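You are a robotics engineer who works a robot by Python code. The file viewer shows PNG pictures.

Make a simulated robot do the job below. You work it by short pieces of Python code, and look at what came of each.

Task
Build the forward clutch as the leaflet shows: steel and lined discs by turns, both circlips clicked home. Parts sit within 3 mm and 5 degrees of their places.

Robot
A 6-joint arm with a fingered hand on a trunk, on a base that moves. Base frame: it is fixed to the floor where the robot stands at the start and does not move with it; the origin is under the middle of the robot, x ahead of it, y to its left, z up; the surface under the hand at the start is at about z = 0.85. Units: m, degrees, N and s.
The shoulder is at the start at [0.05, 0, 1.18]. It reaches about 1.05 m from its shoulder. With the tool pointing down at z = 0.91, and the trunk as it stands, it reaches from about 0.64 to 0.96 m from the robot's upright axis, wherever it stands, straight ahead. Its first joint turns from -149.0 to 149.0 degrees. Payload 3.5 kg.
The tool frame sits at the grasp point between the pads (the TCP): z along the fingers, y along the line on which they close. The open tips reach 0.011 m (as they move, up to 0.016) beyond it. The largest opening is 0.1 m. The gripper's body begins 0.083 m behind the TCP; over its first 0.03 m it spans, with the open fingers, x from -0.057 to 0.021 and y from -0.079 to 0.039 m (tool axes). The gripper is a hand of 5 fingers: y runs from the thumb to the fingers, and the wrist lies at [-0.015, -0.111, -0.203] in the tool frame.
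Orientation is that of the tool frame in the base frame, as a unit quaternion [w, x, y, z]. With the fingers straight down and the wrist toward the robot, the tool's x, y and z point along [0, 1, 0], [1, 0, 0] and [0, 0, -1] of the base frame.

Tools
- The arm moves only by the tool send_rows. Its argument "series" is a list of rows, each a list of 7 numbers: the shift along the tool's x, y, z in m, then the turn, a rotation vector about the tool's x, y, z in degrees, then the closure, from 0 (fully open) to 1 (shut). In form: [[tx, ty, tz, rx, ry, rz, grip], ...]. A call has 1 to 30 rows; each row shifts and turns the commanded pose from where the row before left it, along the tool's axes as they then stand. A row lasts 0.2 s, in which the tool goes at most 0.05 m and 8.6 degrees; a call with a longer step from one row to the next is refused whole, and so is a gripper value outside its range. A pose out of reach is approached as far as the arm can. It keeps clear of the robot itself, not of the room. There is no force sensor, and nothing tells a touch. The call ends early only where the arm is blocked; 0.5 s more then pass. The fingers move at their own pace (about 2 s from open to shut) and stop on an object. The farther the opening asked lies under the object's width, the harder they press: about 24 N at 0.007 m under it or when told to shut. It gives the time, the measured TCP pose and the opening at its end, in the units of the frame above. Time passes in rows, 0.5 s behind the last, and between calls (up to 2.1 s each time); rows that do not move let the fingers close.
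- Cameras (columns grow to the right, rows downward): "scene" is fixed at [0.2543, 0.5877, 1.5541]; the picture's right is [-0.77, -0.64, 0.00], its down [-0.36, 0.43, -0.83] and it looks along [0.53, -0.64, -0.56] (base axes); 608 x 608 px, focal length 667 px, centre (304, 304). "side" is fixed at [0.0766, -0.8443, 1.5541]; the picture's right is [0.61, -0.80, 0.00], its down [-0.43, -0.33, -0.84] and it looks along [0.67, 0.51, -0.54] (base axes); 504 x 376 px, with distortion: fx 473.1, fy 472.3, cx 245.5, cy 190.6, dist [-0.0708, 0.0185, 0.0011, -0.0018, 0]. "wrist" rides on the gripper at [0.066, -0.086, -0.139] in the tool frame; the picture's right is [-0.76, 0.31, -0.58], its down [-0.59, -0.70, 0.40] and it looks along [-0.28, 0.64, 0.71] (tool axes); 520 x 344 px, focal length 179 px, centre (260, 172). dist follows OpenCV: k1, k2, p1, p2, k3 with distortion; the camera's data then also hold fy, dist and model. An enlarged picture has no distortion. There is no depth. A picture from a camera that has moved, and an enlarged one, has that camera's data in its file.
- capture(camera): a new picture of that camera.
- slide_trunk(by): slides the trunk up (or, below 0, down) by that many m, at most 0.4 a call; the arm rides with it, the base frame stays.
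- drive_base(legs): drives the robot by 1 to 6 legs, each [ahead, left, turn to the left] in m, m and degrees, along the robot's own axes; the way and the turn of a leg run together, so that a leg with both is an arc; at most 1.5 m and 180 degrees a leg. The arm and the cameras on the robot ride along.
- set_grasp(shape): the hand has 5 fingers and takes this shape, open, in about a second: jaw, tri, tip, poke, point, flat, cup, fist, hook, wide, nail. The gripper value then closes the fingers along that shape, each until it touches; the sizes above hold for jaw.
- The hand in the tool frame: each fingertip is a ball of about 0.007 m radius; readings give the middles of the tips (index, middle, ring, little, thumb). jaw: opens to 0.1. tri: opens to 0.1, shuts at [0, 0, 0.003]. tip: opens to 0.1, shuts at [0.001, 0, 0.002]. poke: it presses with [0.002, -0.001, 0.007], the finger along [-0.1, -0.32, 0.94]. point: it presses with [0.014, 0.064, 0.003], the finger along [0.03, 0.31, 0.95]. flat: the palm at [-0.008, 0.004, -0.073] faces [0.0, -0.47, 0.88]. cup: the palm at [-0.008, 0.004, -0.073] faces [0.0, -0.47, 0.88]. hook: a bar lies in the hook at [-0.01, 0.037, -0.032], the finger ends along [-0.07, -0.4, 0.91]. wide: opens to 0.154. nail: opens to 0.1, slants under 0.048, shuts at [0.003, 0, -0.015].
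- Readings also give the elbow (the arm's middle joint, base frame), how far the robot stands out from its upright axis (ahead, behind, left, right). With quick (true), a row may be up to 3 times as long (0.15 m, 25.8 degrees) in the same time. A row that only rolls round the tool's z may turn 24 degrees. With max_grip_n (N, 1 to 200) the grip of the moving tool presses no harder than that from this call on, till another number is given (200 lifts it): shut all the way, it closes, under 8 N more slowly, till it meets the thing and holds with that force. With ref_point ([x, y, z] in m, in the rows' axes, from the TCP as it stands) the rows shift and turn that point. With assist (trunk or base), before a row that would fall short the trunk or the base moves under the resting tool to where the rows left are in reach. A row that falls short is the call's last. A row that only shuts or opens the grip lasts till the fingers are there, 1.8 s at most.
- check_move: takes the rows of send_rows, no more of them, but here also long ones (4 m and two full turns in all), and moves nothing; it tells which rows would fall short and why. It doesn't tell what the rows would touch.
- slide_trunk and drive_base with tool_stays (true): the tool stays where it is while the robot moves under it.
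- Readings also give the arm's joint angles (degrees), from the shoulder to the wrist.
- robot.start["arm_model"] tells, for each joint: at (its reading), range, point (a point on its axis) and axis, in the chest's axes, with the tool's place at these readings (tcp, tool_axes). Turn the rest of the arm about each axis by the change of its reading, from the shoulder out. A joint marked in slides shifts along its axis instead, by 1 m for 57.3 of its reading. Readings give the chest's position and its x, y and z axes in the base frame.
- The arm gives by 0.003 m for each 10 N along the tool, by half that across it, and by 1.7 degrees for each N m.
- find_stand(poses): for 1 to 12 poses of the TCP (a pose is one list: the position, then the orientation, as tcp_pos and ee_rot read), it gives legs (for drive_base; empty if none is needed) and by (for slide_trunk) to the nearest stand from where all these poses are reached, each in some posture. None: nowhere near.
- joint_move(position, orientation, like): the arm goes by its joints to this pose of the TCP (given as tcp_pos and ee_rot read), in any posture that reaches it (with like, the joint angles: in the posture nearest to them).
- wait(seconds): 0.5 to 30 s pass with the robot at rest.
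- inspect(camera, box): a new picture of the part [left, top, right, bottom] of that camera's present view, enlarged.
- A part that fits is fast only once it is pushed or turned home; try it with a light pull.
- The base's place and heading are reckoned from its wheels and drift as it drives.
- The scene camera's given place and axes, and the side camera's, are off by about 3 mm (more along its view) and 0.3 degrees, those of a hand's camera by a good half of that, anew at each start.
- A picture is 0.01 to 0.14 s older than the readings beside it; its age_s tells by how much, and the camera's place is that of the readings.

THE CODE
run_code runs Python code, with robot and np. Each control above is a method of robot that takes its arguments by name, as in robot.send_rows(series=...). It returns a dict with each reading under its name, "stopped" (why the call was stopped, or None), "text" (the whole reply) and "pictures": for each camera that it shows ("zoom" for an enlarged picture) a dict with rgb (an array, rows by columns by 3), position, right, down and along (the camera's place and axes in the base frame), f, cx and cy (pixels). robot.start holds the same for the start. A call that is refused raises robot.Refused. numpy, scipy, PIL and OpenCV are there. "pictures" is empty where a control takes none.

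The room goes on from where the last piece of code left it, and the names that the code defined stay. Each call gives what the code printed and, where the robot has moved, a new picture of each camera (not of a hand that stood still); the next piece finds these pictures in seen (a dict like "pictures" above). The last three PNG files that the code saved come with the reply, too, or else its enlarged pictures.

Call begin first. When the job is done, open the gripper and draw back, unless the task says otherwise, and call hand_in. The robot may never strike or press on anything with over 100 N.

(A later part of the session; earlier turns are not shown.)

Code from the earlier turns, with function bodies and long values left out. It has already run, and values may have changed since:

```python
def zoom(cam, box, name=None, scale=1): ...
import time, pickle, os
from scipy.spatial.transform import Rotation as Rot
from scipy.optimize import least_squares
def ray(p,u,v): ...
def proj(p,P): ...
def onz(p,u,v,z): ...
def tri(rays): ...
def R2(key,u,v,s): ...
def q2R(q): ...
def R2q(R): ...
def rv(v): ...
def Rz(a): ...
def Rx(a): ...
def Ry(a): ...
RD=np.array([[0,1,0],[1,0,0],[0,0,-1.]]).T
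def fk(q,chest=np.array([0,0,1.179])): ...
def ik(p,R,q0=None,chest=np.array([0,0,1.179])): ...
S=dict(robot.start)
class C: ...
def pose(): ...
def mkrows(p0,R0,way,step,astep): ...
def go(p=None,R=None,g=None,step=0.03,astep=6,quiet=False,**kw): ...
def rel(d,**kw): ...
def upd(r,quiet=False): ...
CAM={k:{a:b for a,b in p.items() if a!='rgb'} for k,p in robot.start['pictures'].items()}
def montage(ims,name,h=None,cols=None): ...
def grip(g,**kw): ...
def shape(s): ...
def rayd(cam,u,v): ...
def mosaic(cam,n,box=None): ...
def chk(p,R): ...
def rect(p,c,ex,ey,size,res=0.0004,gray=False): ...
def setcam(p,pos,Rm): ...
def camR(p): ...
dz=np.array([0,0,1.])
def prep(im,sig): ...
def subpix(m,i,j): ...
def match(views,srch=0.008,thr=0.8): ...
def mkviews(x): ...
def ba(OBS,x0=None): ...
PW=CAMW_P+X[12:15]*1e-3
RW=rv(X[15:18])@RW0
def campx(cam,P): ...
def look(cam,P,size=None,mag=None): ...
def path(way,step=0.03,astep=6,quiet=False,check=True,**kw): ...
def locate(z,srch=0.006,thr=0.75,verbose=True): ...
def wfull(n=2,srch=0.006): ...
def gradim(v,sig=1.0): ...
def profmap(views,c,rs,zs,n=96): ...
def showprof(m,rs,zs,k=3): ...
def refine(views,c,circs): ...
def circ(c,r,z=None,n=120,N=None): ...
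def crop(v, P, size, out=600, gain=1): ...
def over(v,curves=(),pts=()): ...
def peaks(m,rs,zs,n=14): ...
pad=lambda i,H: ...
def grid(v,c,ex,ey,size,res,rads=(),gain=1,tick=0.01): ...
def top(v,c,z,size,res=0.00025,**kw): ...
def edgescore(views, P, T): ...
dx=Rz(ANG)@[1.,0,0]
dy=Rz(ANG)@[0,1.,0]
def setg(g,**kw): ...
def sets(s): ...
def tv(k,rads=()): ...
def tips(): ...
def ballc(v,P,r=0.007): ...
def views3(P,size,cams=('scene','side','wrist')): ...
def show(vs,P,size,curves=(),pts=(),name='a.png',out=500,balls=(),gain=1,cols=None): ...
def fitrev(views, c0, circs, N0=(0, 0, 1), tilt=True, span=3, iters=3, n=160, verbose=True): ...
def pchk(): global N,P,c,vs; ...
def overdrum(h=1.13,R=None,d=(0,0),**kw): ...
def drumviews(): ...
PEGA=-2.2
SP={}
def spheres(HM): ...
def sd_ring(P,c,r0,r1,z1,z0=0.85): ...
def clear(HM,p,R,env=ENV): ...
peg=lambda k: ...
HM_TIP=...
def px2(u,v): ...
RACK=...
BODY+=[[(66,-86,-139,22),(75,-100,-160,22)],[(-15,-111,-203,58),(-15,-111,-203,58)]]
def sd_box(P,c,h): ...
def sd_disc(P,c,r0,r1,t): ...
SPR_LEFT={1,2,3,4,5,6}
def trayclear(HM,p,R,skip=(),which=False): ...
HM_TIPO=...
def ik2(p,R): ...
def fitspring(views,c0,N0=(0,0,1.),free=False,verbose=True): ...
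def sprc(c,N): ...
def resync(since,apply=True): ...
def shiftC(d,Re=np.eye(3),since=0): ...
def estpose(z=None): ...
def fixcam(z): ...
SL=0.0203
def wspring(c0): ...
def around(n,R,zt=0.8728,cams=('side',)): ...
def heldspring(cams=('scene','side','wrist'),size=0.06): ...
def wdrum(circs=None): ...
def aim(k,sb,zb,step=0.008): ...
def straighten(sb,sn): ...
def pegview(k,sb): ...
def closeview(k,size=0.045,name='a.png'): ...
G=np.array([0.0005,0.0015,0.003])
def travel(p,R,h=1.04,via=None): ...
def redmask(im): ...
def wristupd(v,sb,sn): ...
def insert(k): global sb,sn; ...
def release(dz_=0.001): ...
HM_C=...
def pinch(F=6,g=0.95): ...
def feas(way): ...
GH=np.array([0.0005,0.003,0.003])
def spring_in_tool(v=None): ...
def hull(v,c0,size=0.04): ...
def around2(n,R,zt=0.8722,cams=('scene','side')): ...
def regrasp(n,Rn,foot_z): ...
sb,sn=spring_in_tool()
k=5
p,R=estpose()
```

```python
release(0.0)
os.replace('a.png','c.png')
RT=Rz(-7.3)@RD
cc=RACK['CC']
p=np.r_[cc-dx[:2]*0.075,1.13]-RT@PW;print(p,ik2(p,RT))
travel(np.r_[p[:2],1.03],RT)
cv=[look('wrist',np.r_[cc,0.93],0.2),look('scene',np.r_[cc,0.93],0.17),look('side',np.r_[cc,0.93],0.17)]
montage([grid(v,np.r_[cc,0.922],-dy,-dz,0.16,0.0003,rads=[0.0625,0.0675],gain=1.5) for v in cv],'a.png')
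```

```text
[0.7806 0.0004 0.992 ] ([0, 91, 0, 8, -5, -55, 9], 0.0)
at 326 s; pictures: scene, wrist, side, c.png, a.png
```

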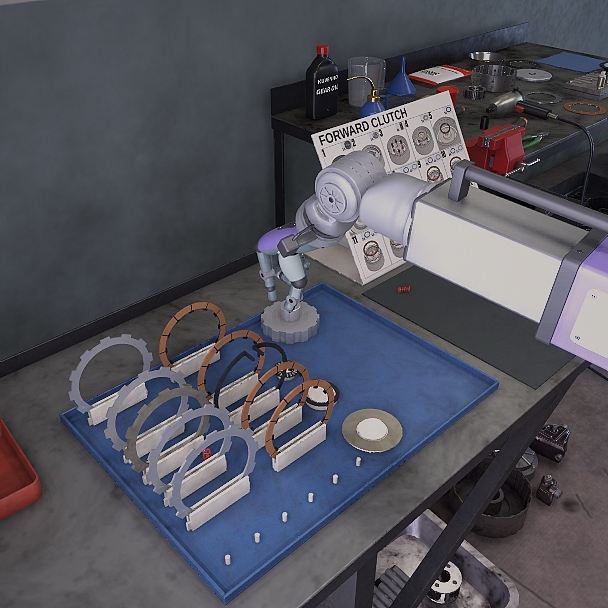

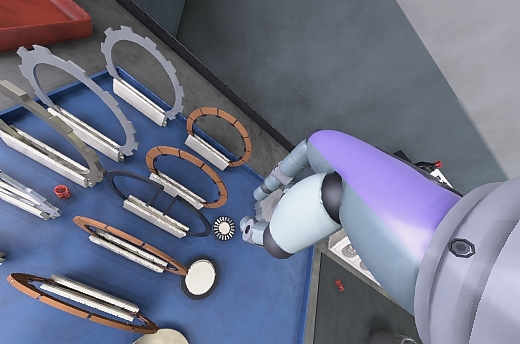

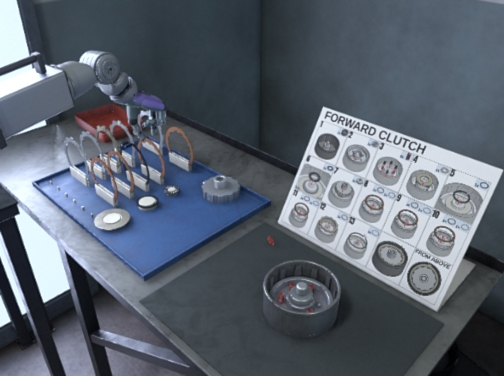

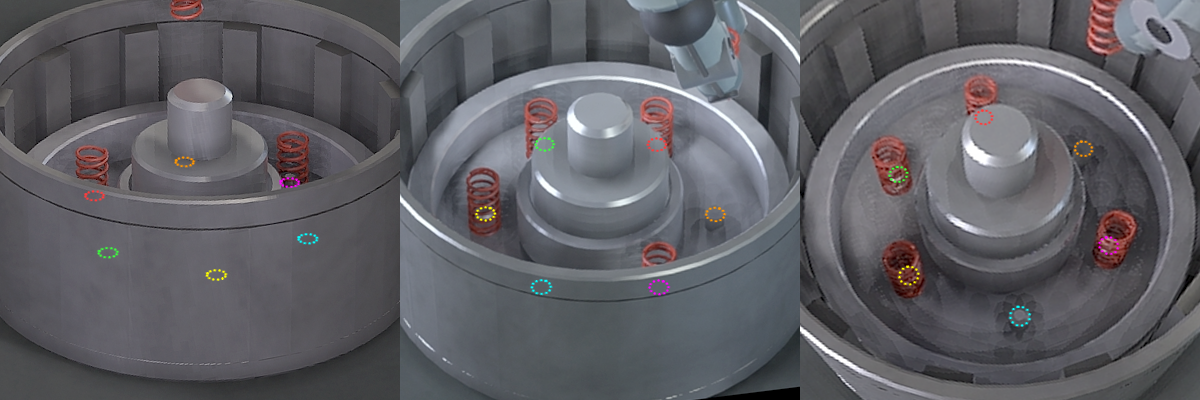

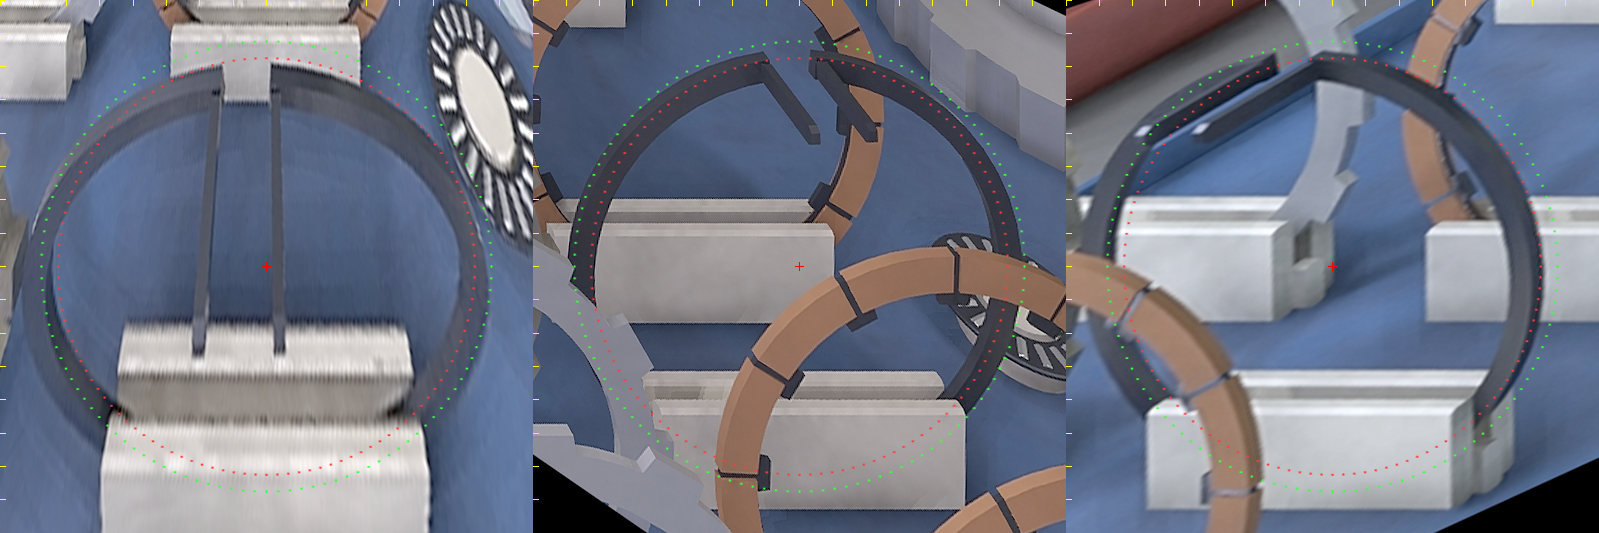

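```python
P=tri([rayd('scene',404,289),rayd('side',270,240)])[0];print(P)
vs=[look(k_,P,0.06) for k_ in ['scene','side']]
def fitspring2(views,c0,Ns):
    best=None
    D=[]
    th=np.arange(32)*2*np.pi/32;dirs=np.stack([np.cos(th),np.sin(th)],1)
    for v in views:
        c=crop(v,c0,0.04,267);m=redmask(c['rgb']);yy,xx=np.nonzero(m)
        D.append((c,np.percentile(np.stack([xx,yy],1)@dirs.T+0.5*dirs.sum(1),99.8,axis=0)))
    for N0 in Ns:
        N0=np.array(N0,float);a=np.cross(N0,[0.2,0.3,0.9]);a/=np.linalg.norm(a);b=np.cross(N0,a)
        def mk(x):
            N=N0+(a*x[3]+b*x[4])/SL/1000;return c0+x[:3]*1e-3,N/np.linalg.norm(N)
        def f(x):
            c,N=mk(x);P=np.vstack(sprc(c,N));o=[]
            for v,h in D:
                e=((proj(v,P)@dirs.T).max(0)-h)*0.15/0.25
                o.append(np.where(e>0,np.sqrt(np.log1p(e*e)),np.sign(e)*np.sqrt(4*np.log1p(e*e/4))))
            return np.r_[np.concatenate(o),x/8]
        s=least_squares(f,np.zeros(5))
        if best is None or s.cost<best[0]: best=(s.cost,)+mk(s.x)
    print('spring',best);return best[1:]
c,N=fitspring2(vs,P,[[np.cos(a),np.sin(a),0] for a in np.radians(np.arange(0,180,20))])
show(vs,c,0.05,sprc(c,N),out=350)
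LS=(c,N);az=np.degrees(np.arctan2(N[1],N[0]));print(az)
for yaw in [az-90,az+90,az-270]:
    for tl in [-50,40]:
        R=Rz(yaw)@RD@Ry(tl);print(round(yaw),tl,ik2(c+[0,0,0.005],R),c+R@[-0.015,-0.111,-0.203],c+R@PW)
```

```text
[ 0.7942 -0.3669  0.8615]
spring (np.float64(20.109548989730676), array([ 0.7949, -0.3689,  0.8597]), array([0.6203, 0.7843, 0.0107]))
51.65857805762975
-38 -50 ([14, 77, 0, 18, -62, -66, 28], 0.0) [ 0.7984 -0.1856  1.0016] [ 0.82   -0.1996  0.8975]
-38 40 ([36, 76, 0, 14, 47, -41, -10], 0.0) [ 0.6198 -0.4114  1.0055] [ 0.7045 -0.3456  1.008 ]
142 -50 ([37, 80, 0, 19, 45, -92, 171], 5.21) [ 0.7915 -0.5521  1.0016] [ 0.7699 -0.5382  0.8975]
142 40 ([18, 82, 0, 19, -23, -92, -158], 7.43) [ 0.9701 -0.3264  1.0055] [ 0.8854 -0.3921  1.008 ]
-218 -50 ([37, 80, 0, 19, 45, -92, 171], 5.21) [ 0.7915 -0.5521  1.0016] [ 0.7699 -0.5382  0.8975]
-218 40 ([18, 82, 0, 19, -23, -92, -158], 7.43) [ 0.9701 -0.3264  1.0055] [ 0.8854 -0.3921  1.008 ]
at 326 s; pictures: a.png
```

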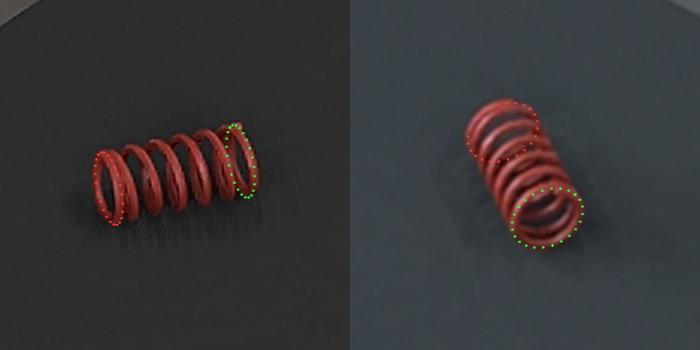

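```python
R=Rz(az-90)@RD@Ry(-48);c,N=LS
gp=c+N*0.0047+[0,0,0.003]
print(trayclear(HM_TIPO,gp-R@G,R,which=True),ik2(gp-R@G,R))
setg(0.76)
travel(gp+[0,0,0.02]-R@G,R)
p,Rt=estpose();e=p-C.p;print(e*1000)
go(gp-R@G-e,R,step=0.004)
p,Rt=estpose()
vs=[look(k_,c,0.06) for k_ in ['scene','side','wrist']]
show(vs,c+[0,0,0.004],0.06,sprc(c,N),balls=(p+np.array([[0.0003,0.019,0.003],[0,-0.0195,0.003]])@Rt.T),out=400);print(Rt.T@(gp-p)*1000,S['fingertips'][0],S['fingertips'][4])
```

```text
('floor', np.float64(1.7)) ([14, 78, 0, 18, -60, -66, 28], 0.0)
[ 0.0801 -0.5871 -0.3854]
t 333.1 p [ 0.7994 -0.3638  0.8654] err mm [ 1.6 -1.6 -0.1] rot err [ 0.04 -0.26  0.04] gap 0.0218 q [13.8, 77.7, 0.0, 17.6, -60.0, -65.7, 28.3] 
[0.6246 0.7713 3.0888] [0.0014, 0.0187, 0.0034] [0.0005, -0.0198, 0.0029]
at 333 s; pictures: scene, wrist, side, a.png
```

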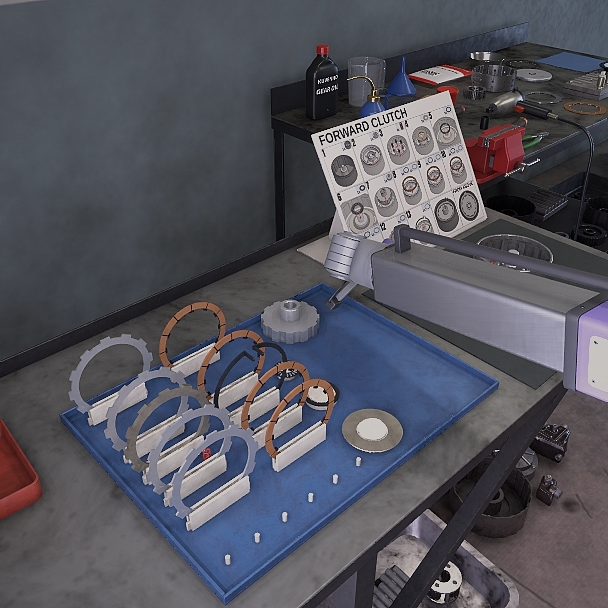

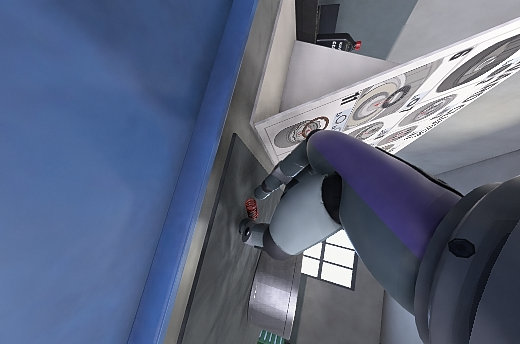

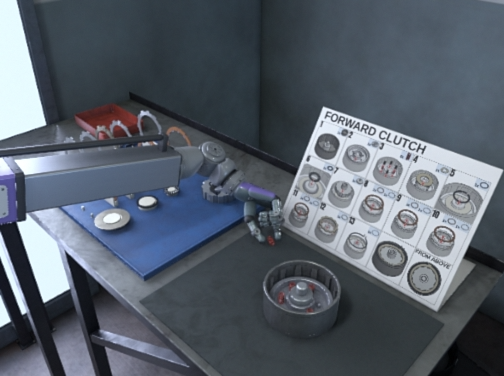

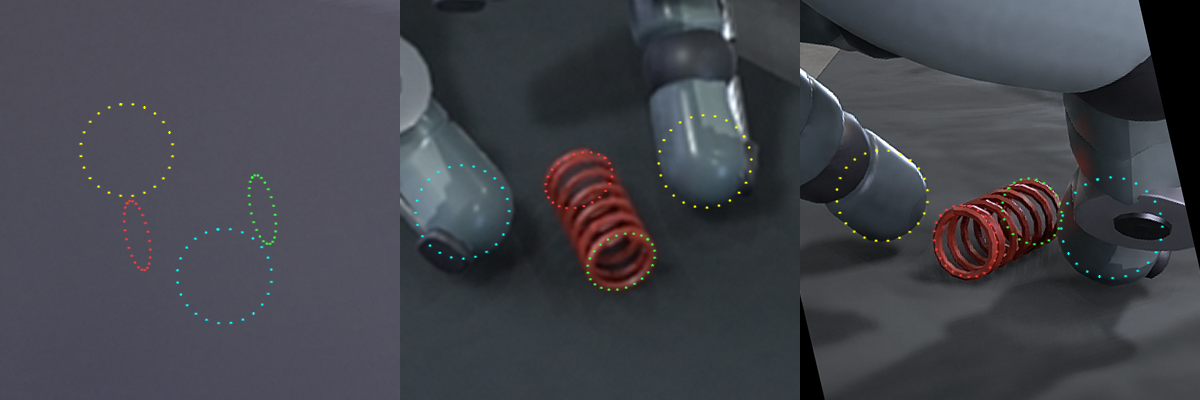

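```python
rel([0,0,-0.0012],quiet=True)
pinch()
rel([0,0,0.02],step=0.004,quiet=True);print(S['fingertips'][0],S['fingertips'][4])
c1=c+[0,0,0.021];vs=[look(k_,c1,0.06) for k_ in ['side','wrist']]
c2,N2=fitspring2(vs,c1,[N])
show(vs,c1,0.06,sprc(c2,N2),out=400)
```

```text
pinch [0.0017 0.0104 0.0022] [ 0.     -0.0107  0.0031] 0.0062
[0.0017, 0.0104, 0.0022] [0.0, -0.0107, 0.0031]
spring (np.float64(60.51335753427209), array([ 0.7956, -0.3672,  0.8791]), array([0.5868, 0.8097, 0.0101]))
at 337 s; pictures: scene, wrist, side, a.png
```

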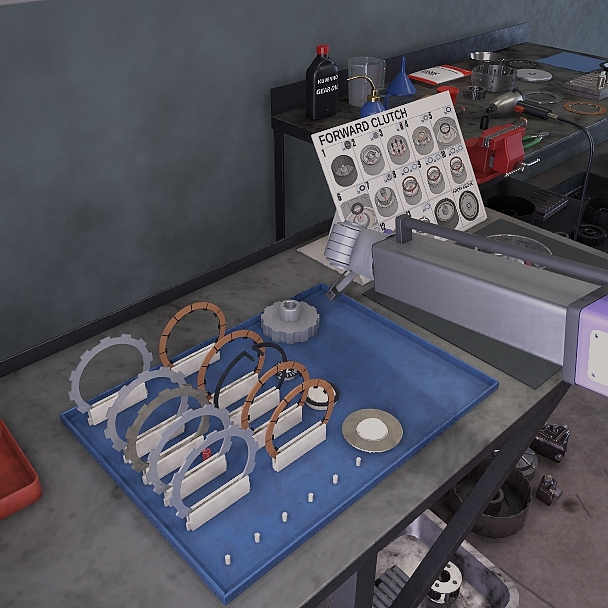

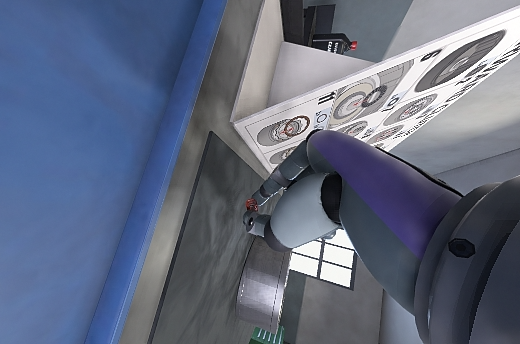

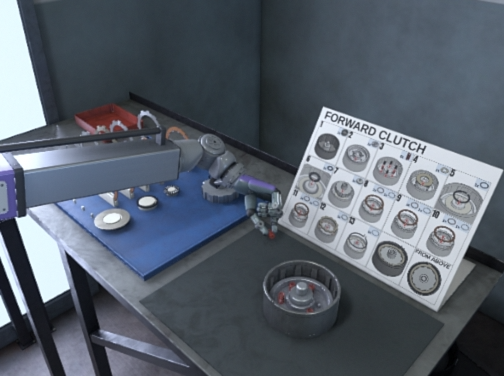

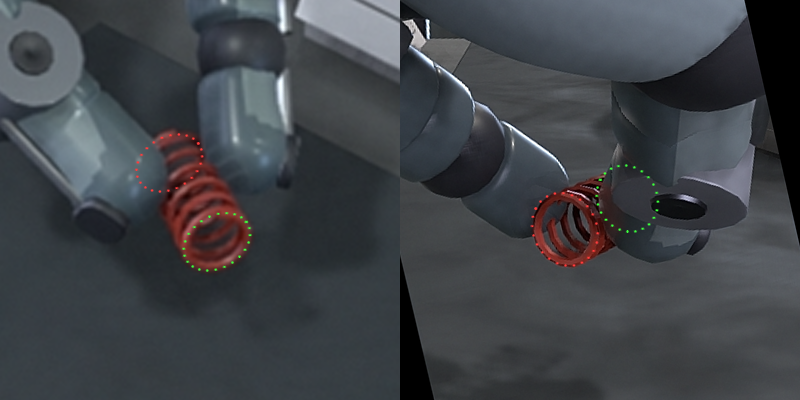

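```python
R=Rz(-25)@RD@Ry(42);MATP=np.array([0.755,-0.33])
pp=np.r_[MATP,0.870]-R@GH
print(clear(HM_C+BODY,pp,R),trayclear(HM_C,pp,R,which=True),ik2(pp,R))
rel([0,0,0.03],quiet=True)
go(np.r_[MATP,0.93]-R@GH,R,astep=5,quiet=True)
go(np.r_[MATP,0.895]-R@GH,R,step=0.01)
sb,sn=spring_in_tool();print(sb,sn,C.R@sn)
```

```text
27.466623003966873 ('floor', np.float64(8.9)) ([38, 76, 0, 13, 55, -53, -23], 0.0)
t 343.8 p [ 0.7518 -0.3304  0.8967] err mm [ 0.5  0.5 -0.2] rot err [-0.1  -0.18 -0.01] gap 0.0043 q [37.7, 78.2, 0.0, 12.3, 53.6, -54.4, -21.7] 
locate n 12 res 0.11 tool-cmd mm [ 0.66  1.24 -0.12] deg [-0.16 -0.22  0.14]
Traceback (most recent call last):
  File "code73", line 6, in spring_in_tool
    c,N=fitspring(vs,c0);show(vs,c0,0.05,sprc(c,N),out=330,name='b.png')
        ~~~~~~~~~^^^^^^^
  File "code44", line 25, in fitspring
    s=min((least_squares(f,x0) for x0 in np.r_[np.zeros((1,7)),np.random.default_rng(0).normal(size=(5,7))]),key=lambda s:s.cost)
  File "code44", line 25, in <genexpr>
    s=min((least_squares(f,x0) for x0 in np.r_[np.zeros((1,7)),np.random.default_rng(0).normal(size=(5,7))]),key=lambda s:s.cost)
           ~~~~~~~~~~~~~^^^^^^
  File "code44", line 24, in f
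    return np.r_[np.concatenate(o),x/5]
                 ~~~~~~~~~~~~~~^^^
ValueError: need at least one array to concatenate
at 344 s; pictures: scene, wrist, side, 934_zoom.png, 935_zoom.png, 936_zoom.png
```

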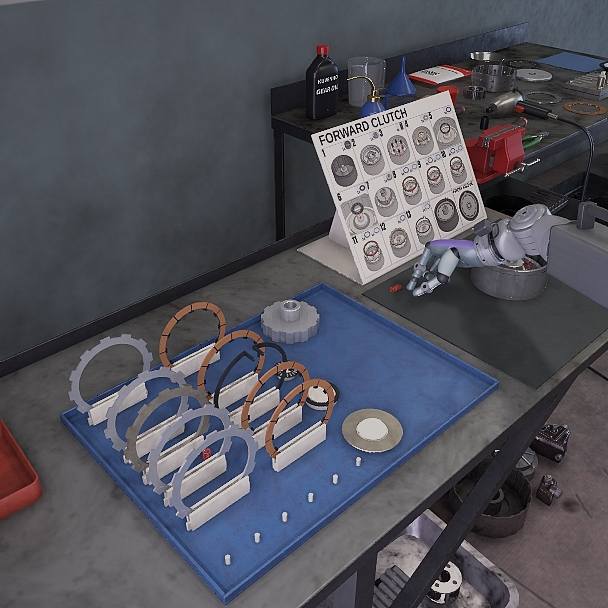

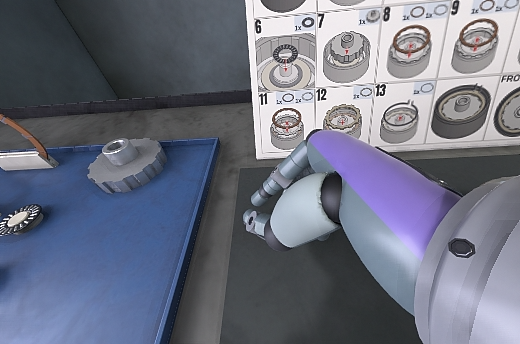

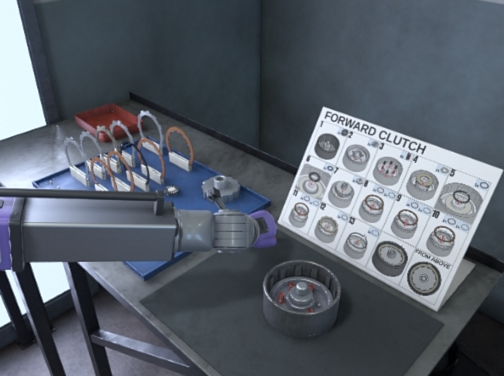

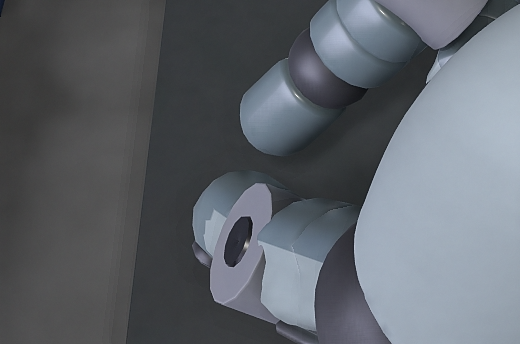

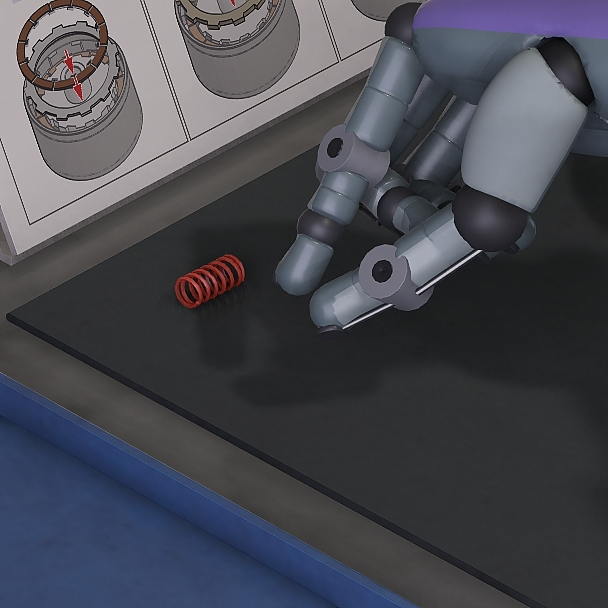

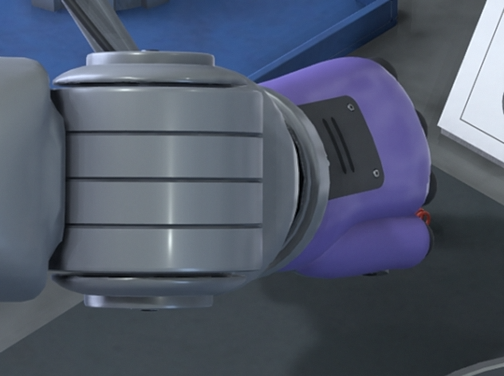

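```python
setg(0.8)
go([0.74,-0.33,0.98],Rz(-30)@RD,quiet=True)
P=onz(CAM['scene'],396,289,0.8597);print(P)
vs=[look(k_,P,0.06) for k_ in ['scene','side']]
c,N=fitspring2(vs,P,[[np.cos(a),np.sin(a),0] for a in np.radians(np.arange(0,180,20))])
show(vs,c,0.05,sprc(c,N),out=300)
LS=(c,N);az=np.degrees(np.arctan2(N[1],N[0]));print(az)
for yaw in [az-90,az+90]:
    for tl in [-48,42]:
        R=Rz(yaw)@RD@Ry(tl);print(round(yaw),tl,ik2(c+[0,0,0.005],R),c+R@[-0.015,-0.111,-0.203],c+R@PW)
```

```text
[ 0.8074 -0.3595  0.8597]
spring (np.float64(19.25640264323829), array([ 0.8095, -0.3615,  0.8598]), array([ 0.2054,  0.978 , -0.035 ]))
78.13881070358207
-12 -48 ([16, 77, 0, 14, -56, -41, 10], 0.0) [ 0.7298 -0.2009  1.0068] [ 0.7561 -0.2002  0.9028]
-12 42 ([38, 78, 0, 19, 55, -65, -31], 0.0) [ 0.6706 -0.4825  1.0006] [ 0.7171 -0.386   1.0067]
168 -48 ([33, 82, 0, 19, 28, -93, 152], 7.91) [ 0.8891 -0.5221  1.0068] [ 0.8628 -0.5228  0.9028]
168 42 ([14, 80, 0, 19, -40, -89, -172], 5.49) [ 0.9483 -0.2405  1.0006] [ 0.9018 -0.3369  1.0067]
at 347 s; pictures: scene, wrist, side, a.png
```

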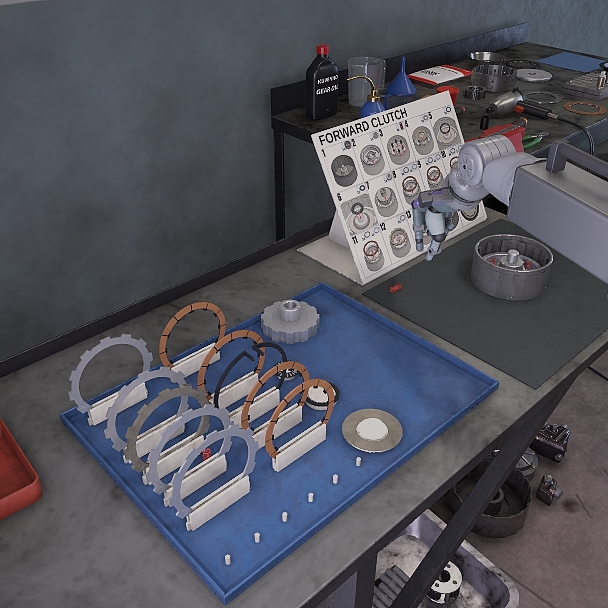

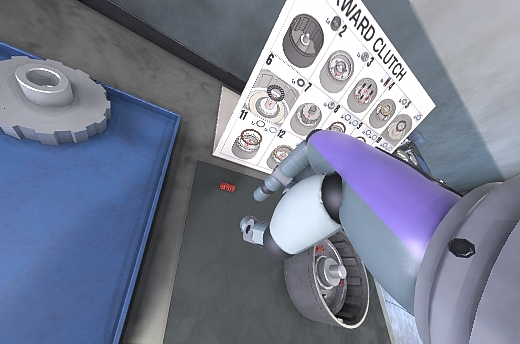

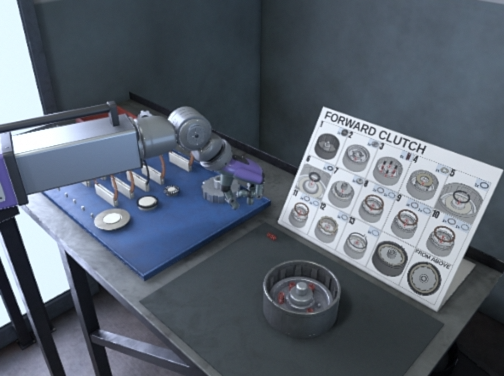

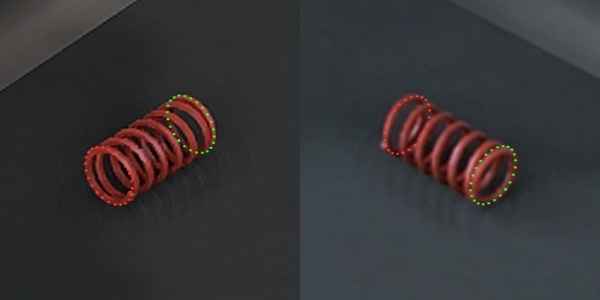

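```python
c,N=LS;N=np.r_[N[:2],0]/np.linalg.norm(N[:2])
R=Rz(az-90)@RD@Ry(-48)
gp=c+N*0.004+[0,0,0.0015];G0=np.array([0.0005,0.0,0.003])
setg(0.82)
go(gp+[0,0,0.06]-R@G0,R,quiet=True);go(gp+[0,0,0.015]-R@G0,R,step=0.015,quiet=True)
p,Rt=estpose();e=p-C.p;print(e*1000)
go(gp-R@G0-e,R,step=0.004)
def lyview():
    p,Rt=estpose()
    vs=[look(k_,c,0.06) for k_ in ['side','wrist']]
    show(vs,c+[0,0,0.002],0.05,sprc(c,N),balls=(p+np.array(S['fingertips'])[[0,4]]@Rt.T),out=450,gain=1.3);print((p+np.array(S['fingertips'])[[0,4]]@Rt.T),Rt.T@(gp-p)*1000)
lyview()
```

```text
[-0.4343 -0.5794  0.0961]
t 351.9 p [ 0.8114 -0.3549  0.8635] err mm [ 0.3  0.2 -0.1] rot err [0.05 0.09 0.1 ] gap 0.0184 q [16.0, 76.6, 0.0, 14.1, -56.0, -41.4, 11.0] 
[[ 0.8274 -0.361   0.8607]
 [ 0.7943 -0.3548  0.8626]] [-0.0694 -0.3808  3.2611]
at 352 s; pictures: scene, wrist, side, a.png
```

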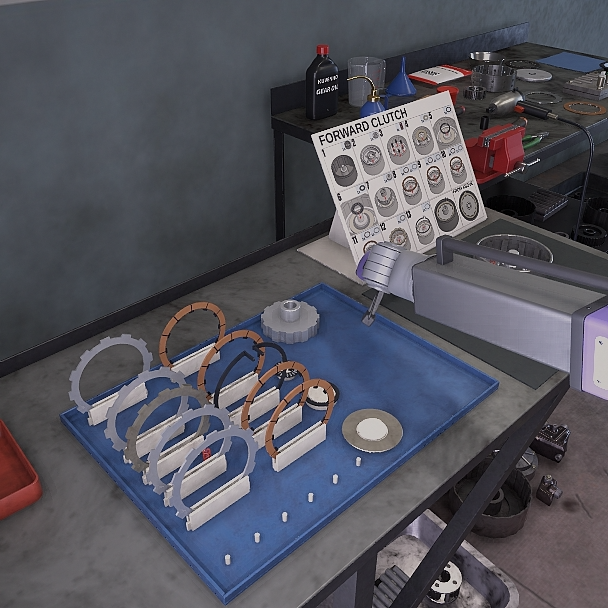

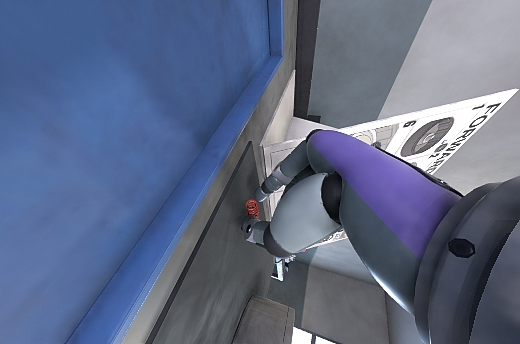

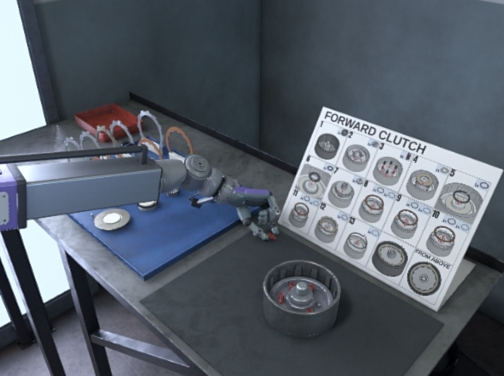

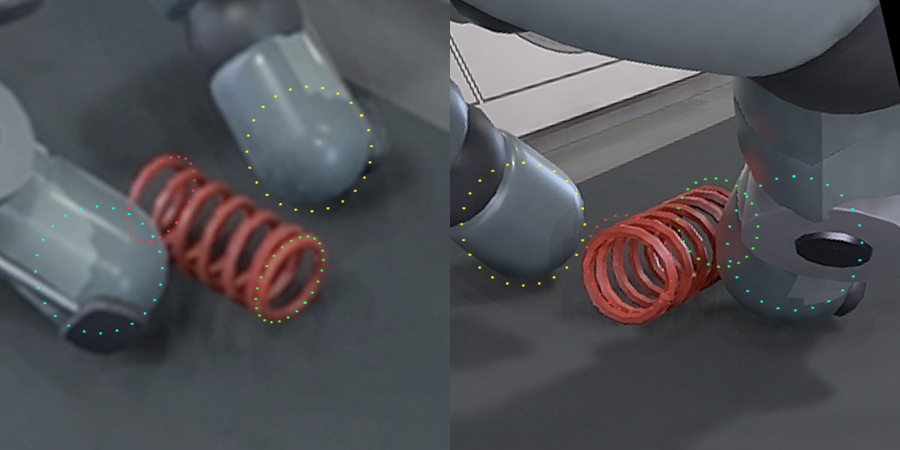

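```python
def lyh():
    z=look('wrist',c,0.05);z=setcam(z,C.p+C.R@PW,C.R@RW);cc_=crop(z,c,0.04,267);m=redmask(cc_['rgb']);yy,xx=np.nonzero(m)
    print('spring low edge vs model mm',(np.percentile(yy,99.8)-proj(cc_,np.vstack(sprc(c,N)))[:,1].max())*0.15, S['fingertips'][0],S['fingertips'][4])
lyh()
rel([0,0,-0.0012],quiet=True);lyh()
rel([0,0,-0.0012],quiet=True);lyh()
lyview()
```

```text
spring low edge vs model mm 1.1716699981143848 [0.0005, 0.0171, 0.0036] [-0.0014, -0.0166, 0.0028]
spring low edge vs model mm 1.66798736638426 [0.0005, 0.0171, 0.0036] [-0.0008, -0.017, 0.0032]
spring low edge vs model mm 2.31482778871635 [0.0005, 0.0171, 0.0036] [-0.0008, -0.017, 0.0032]
[[ 0.8273 -0.3612  0.859 ]
 [ 0.7938 -0.3548  0.8602]] [-1.178  -0.2608  1.9906]
at 353 s; pictures: scene, wrist, side, a.png
```

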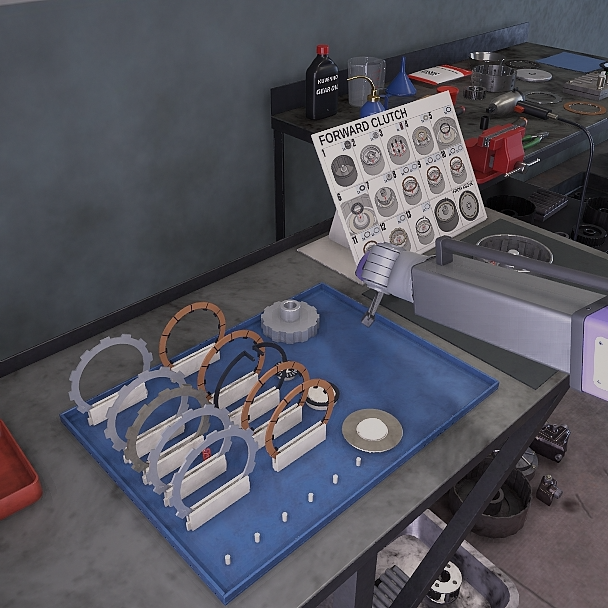

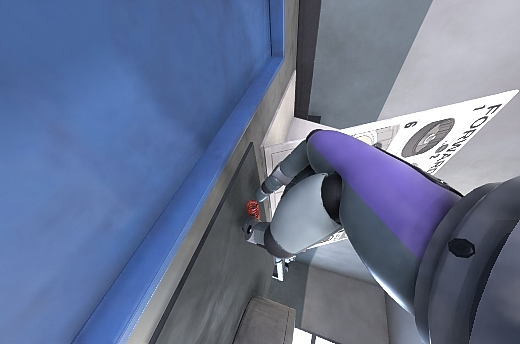

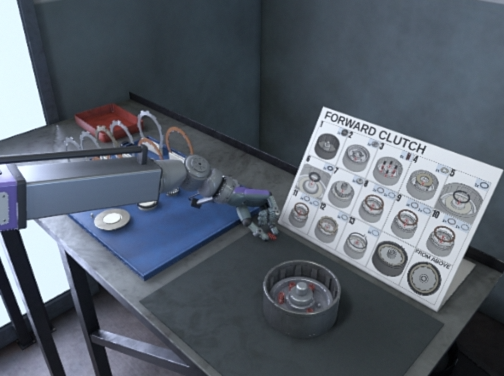

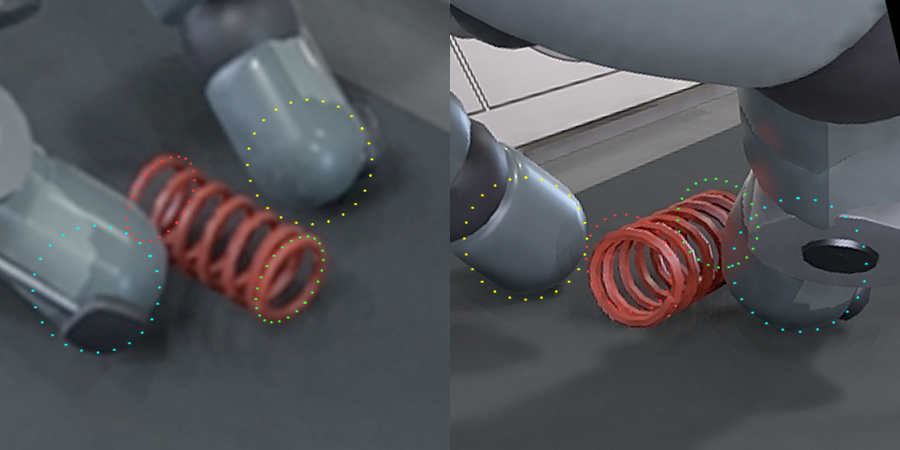

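```python
rel([0,0,0.0022],quiet=True)
R2_=Rz(-16)@RD@Ry(42);MATP=np.array([0.765,-0.325])
pend=np.r_[MATP,0.8775]-R2_@GH
pmid=C.p+[0,0,0.008]
rows,poses=mkrows(pmid,C.R,[(pend,R2_,1)],0.03,8.2)
print(min(clear(HM_C+BODY,p_,R_) for p_,R_,_ in poses),min((trayclear(HM_C,p_,R_,which=True) for p_,R_,_ in poses),key=lambda a:a[1]),len(rows))
print(feas([(pmid,C.R),(pend,R2_)]))
setg(0.93,max_grip_n=2);print(S['fingertips'][0],S['fingertips'][4])
if S['fingertips'][0][1]-S['fingertips'][4][1]>0.0255:
    setg(0.93);print(S['fingertips'][0],S['fingertips'][4])
path([(pmid,C.R,0.93),(pend,R2_,0.93)],step=0.03,astep=8.2)
print(S['fingertips'][0],S['fingertips'][4])
p,Rt=estpose();c0=p+Rt@GH-[0,0,0.004]
vs=[look(k_,c0,0.06) for k_ in ['scene','wrist']]
try:
    c2,N2=fitspring2(vs,c0,[[0,0,1.]])
    show(vs,c0,0.06,sprc(c2,N2),out=400)
    sb,sn=Rt.T@(c2-N2*SL/2-p),Rt.T@N2
    if N2[2]>0.9 and np.linalg.norm(c2-c0)<0.007:
        A=Rot.align_vectors([[0,0,1.]],[C.R@sn])[0].as_matrix();b=C.p+C.R@sb;Rn=A@C.R
        b[2]-=(c2-N2*SL/2)[2]-0.8551
        go(b-Rn@sb,Rn,step=0.004,quiet=True)
        setg(0.72)
        vs=[look(k_,c0,0.06) for k_ in ['scene','wrist']];show(vs,c0,0.06,out=400,name='b.png')
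except Exception as ex:
    print(ex);show(vs,c0,0.08,out=400)
```

```text
25.413632124011297 ('floor', np.float64(8.6)) 11
ok
[0.0006, 0.0121, 0.0032] [0.0005, -0.0113, 0.0028]
t 358.4 p [ 0.7623 -0.3259  0.879 ] err mm [ 0.8  0.6 -0.4] rot err [-0.35 -0.08  0.01] gap 0.0061 q [37.7, 77.4, 0.0, 14.3, 55.2, -61.1, -28.4] 
[0.001, 0.0115, 0.0026] [0.0005, -0.0113, 0.0028]
spring (np.float64(40.92609526779865), array([ 0.7646, -0.3208,  0.8741]), array([-0.0793, -0.0044,  0.9968]))
at 365 s; pictures: scene, wrist, side, a.png, b.png
```

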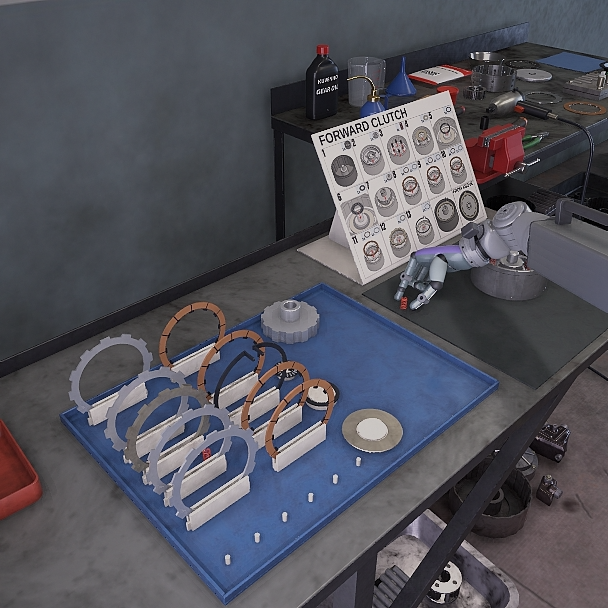

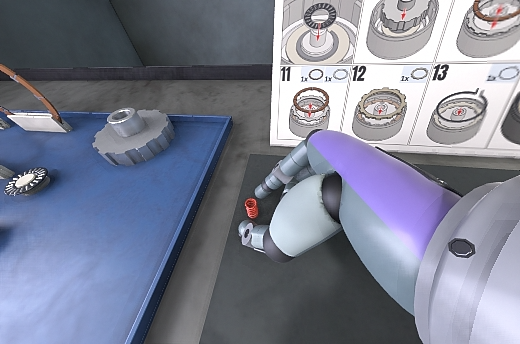

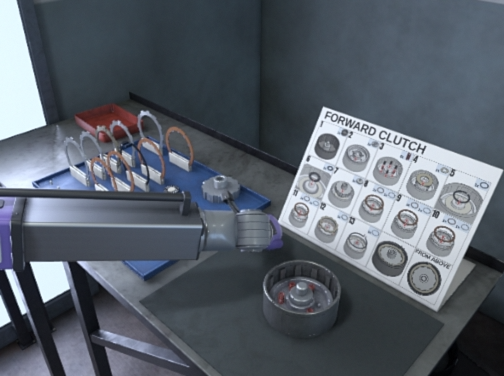

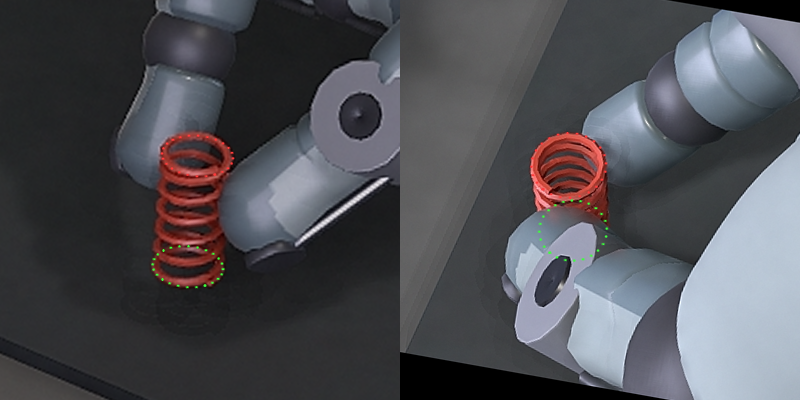

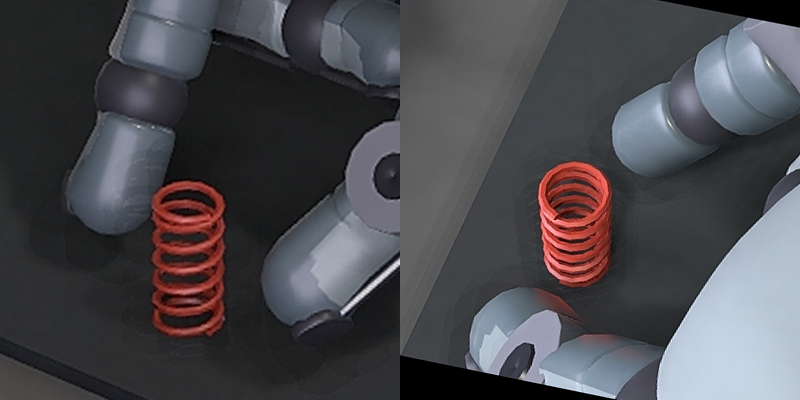

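```python
rel([0,0,0.03],step=0.006,quiet=True)
Rn=Rz(-25)@RD@Ry(-14)
c0=np.r_[c2[:2],0.8655]
go(np.r_[c0[:2],0.90]-Rn@G,Rn,quiet=True,max_grip_n=6)
vs=[look(k_,c0,0.05) for k_ in ['scene','side']];c,N=fitspring(vs,c0)
SP[3]=np.r_[c[:2],0.8757]
G=np.array([0.0005,0.0005,0.003])
setg(0.78);around(3,Rn,zt=0.8715,cams=('scene','side'))
```

```text
spring n 2 top [ 0.7653 -0.3205  0.8755] bot [ 0.7653 -0.3205  0.8552] tilt 0.2 cost 14.2 
spring - pinch mm [-0.8195  1.1486] dz 0.03393650597816045 cost 3.5
in tool mm [0.3479 0.9618 3.1299] cost 3.9 [0.0006, 0.018, 0.0032] [0.0001, -0.018, 0.0028]
at 372 s; pictures: scene, wrist, side, a.png
```

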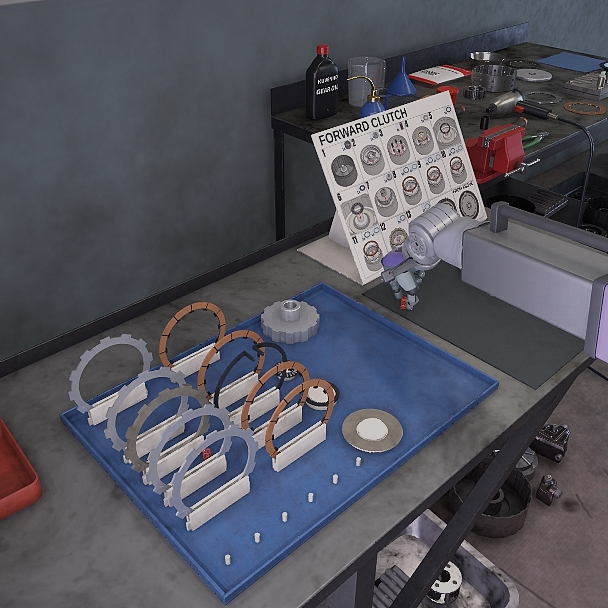

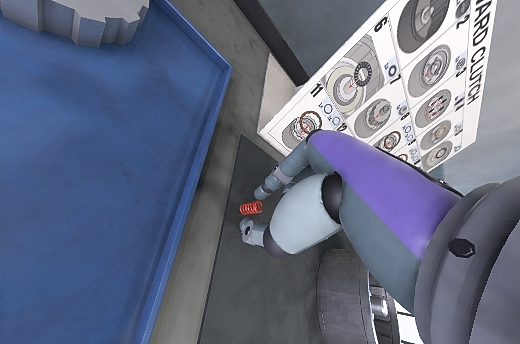

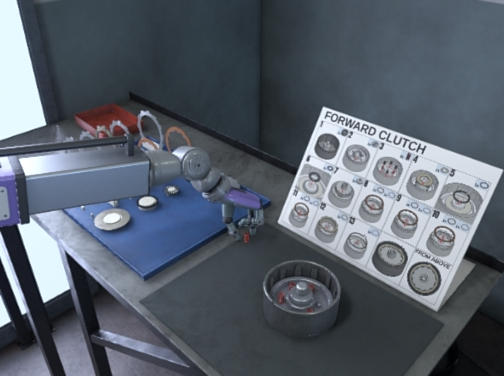

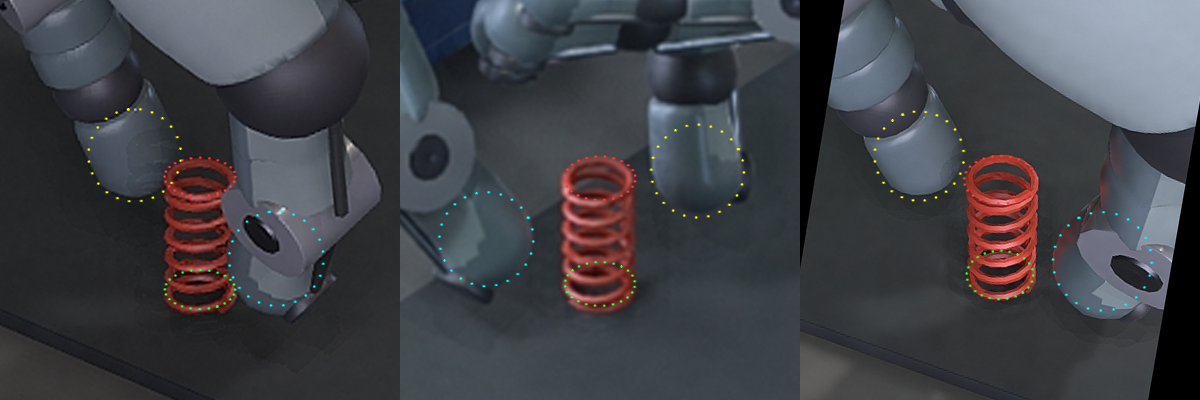

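```python
pinch(3,0.93)
rel([0,0,0.025],step=0.006,quiet=True);print(S['fingertips'][0],S['fingertips'][4])
GH=np.array([0.0005,0.0005,0.003])
sb,sn=spring_in_tool();print(sb,sn,C.R@sn)
k=5;R=Rz(PEGA+60*k+84)@RD@Ry(-14)
travel(np.r_[peg(k),0.95]-R@GH,R,h=0.96)
insert(k)
```

```text
pinch [0.0004 0.0119 0.0035] [-0.0005 -0.0094  0.0021] 0.0109
[0.003, 0.0122, 0.0033] [0.0005, -0.0101, 0.0028]
locate n 12 res 0.24 tool-cmd mm [-0.23 -0.59  0.16] deg [ 0.16 -0.12 -0.01]
spring n 3 top [ 0.7648 -0.3204  0.9012] bot [ 0.7655 -0.3204  0.8809] tilt 2.2 cost 60.9 
[0.0043 0.0018 0.0182] [-0.252  -0.0343 -0.9671] [-0.0355  0.0049  0.9994]
foot [ 0.6779 -0.5661  0.9347] to go mm [ -1.9101  -0.5245 -55.2188] tool-cmd [ 0.633  -0.0464  0.4283]
upd [-0.25 -0.01 -0.4   0.14 -0.14] to go [-0.97  0.27 -2.76] [0.003, 0.0122, 0.0033] [0.0005, -0.0101, 0.0028]
upd [-0.23 -0.11 -0.42  0.09 -0.02] to go [-0.55  0.06  0.12] [0.003, 0.0122, 0.0033] [0.0005, -0.0101, 0.0028]
model foot-peg mm [ 0.5479 -0.0824  2.838 ] [0.003, 0.0122, 0.0033] [0.0005, -0.0101, 0.0028]
at 382 s; pictures: scene, wrist, side, b.png, a.png
```

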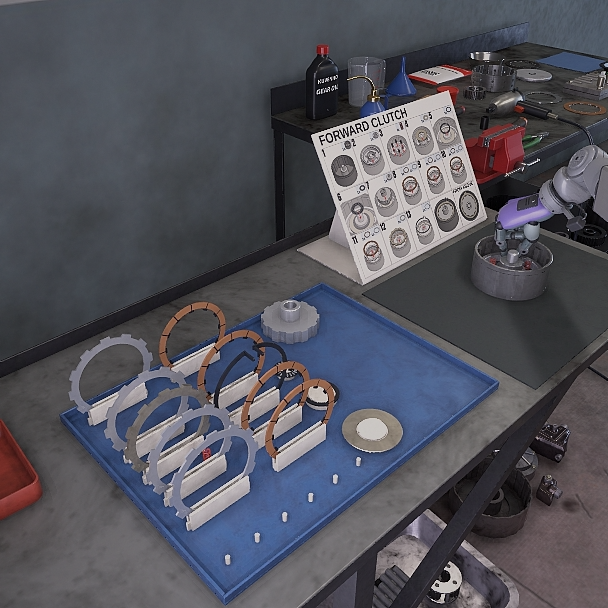

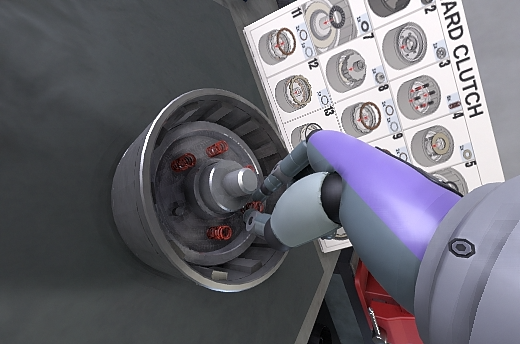

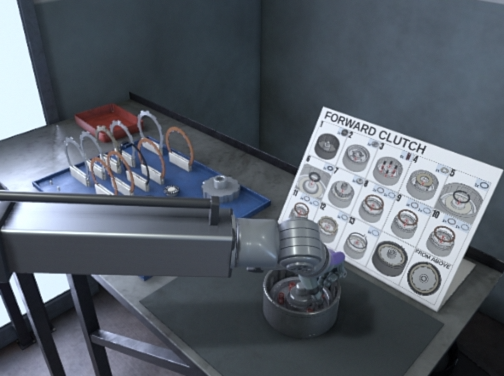

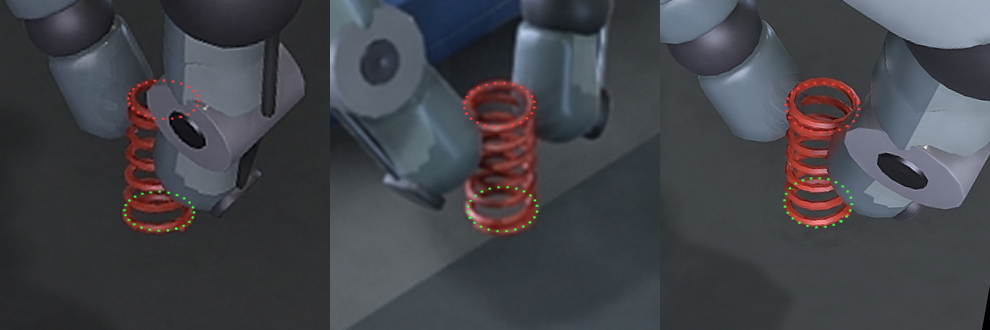

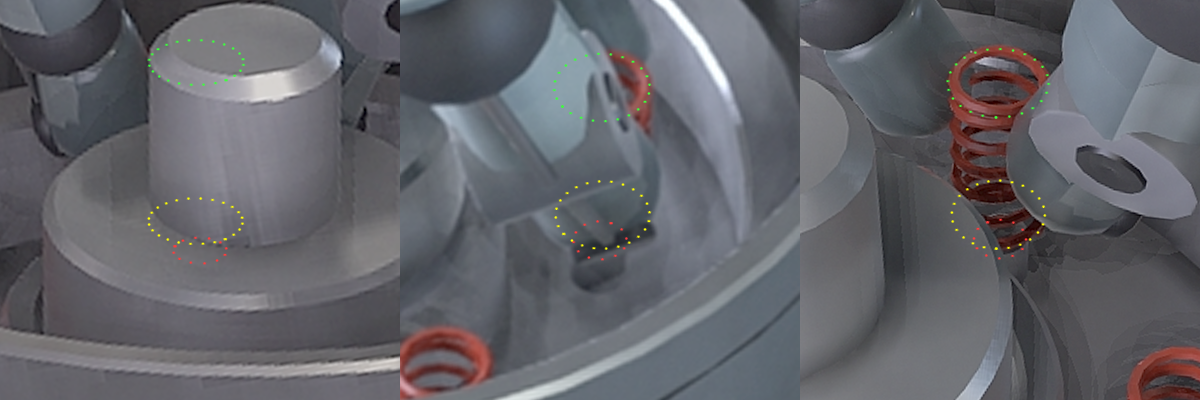

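```python
rel([-0.0003,0,-0.001],quiet=True)
rel([0,0,-0.0072],step=0.002)
closeview(k,name='b.png')
p,R=estpose();print(clear(HM_TIP,p,R))
setg(0.78,max_grip_n=6)
closeview(k)
```

```text
t 383.3 p [ 0.6739 -0.5649  0.8878] err mm [0.9 1.6 0.9] rot err [ 0.11 -0.12 -0.08] gap 0.0168 q [48.1, 83.5, 0.0, 16.7, 32.5, -61.5, -85.2] 
model foot-peg mm [-0.2256  0.3173 -5.4821] [0.003, 0.0122, 0.0033] [0.0014, -0.0104, 0.0026]
2.345819697794913
model foot-peg mm [-0.2915  0.1663 -5.6679] [0.0014, 0.0184, 0.0045] [0.0, -0.0192, 0.0039]
at 385 s; pictures: scene, wrist, side, b.png, a.png
```

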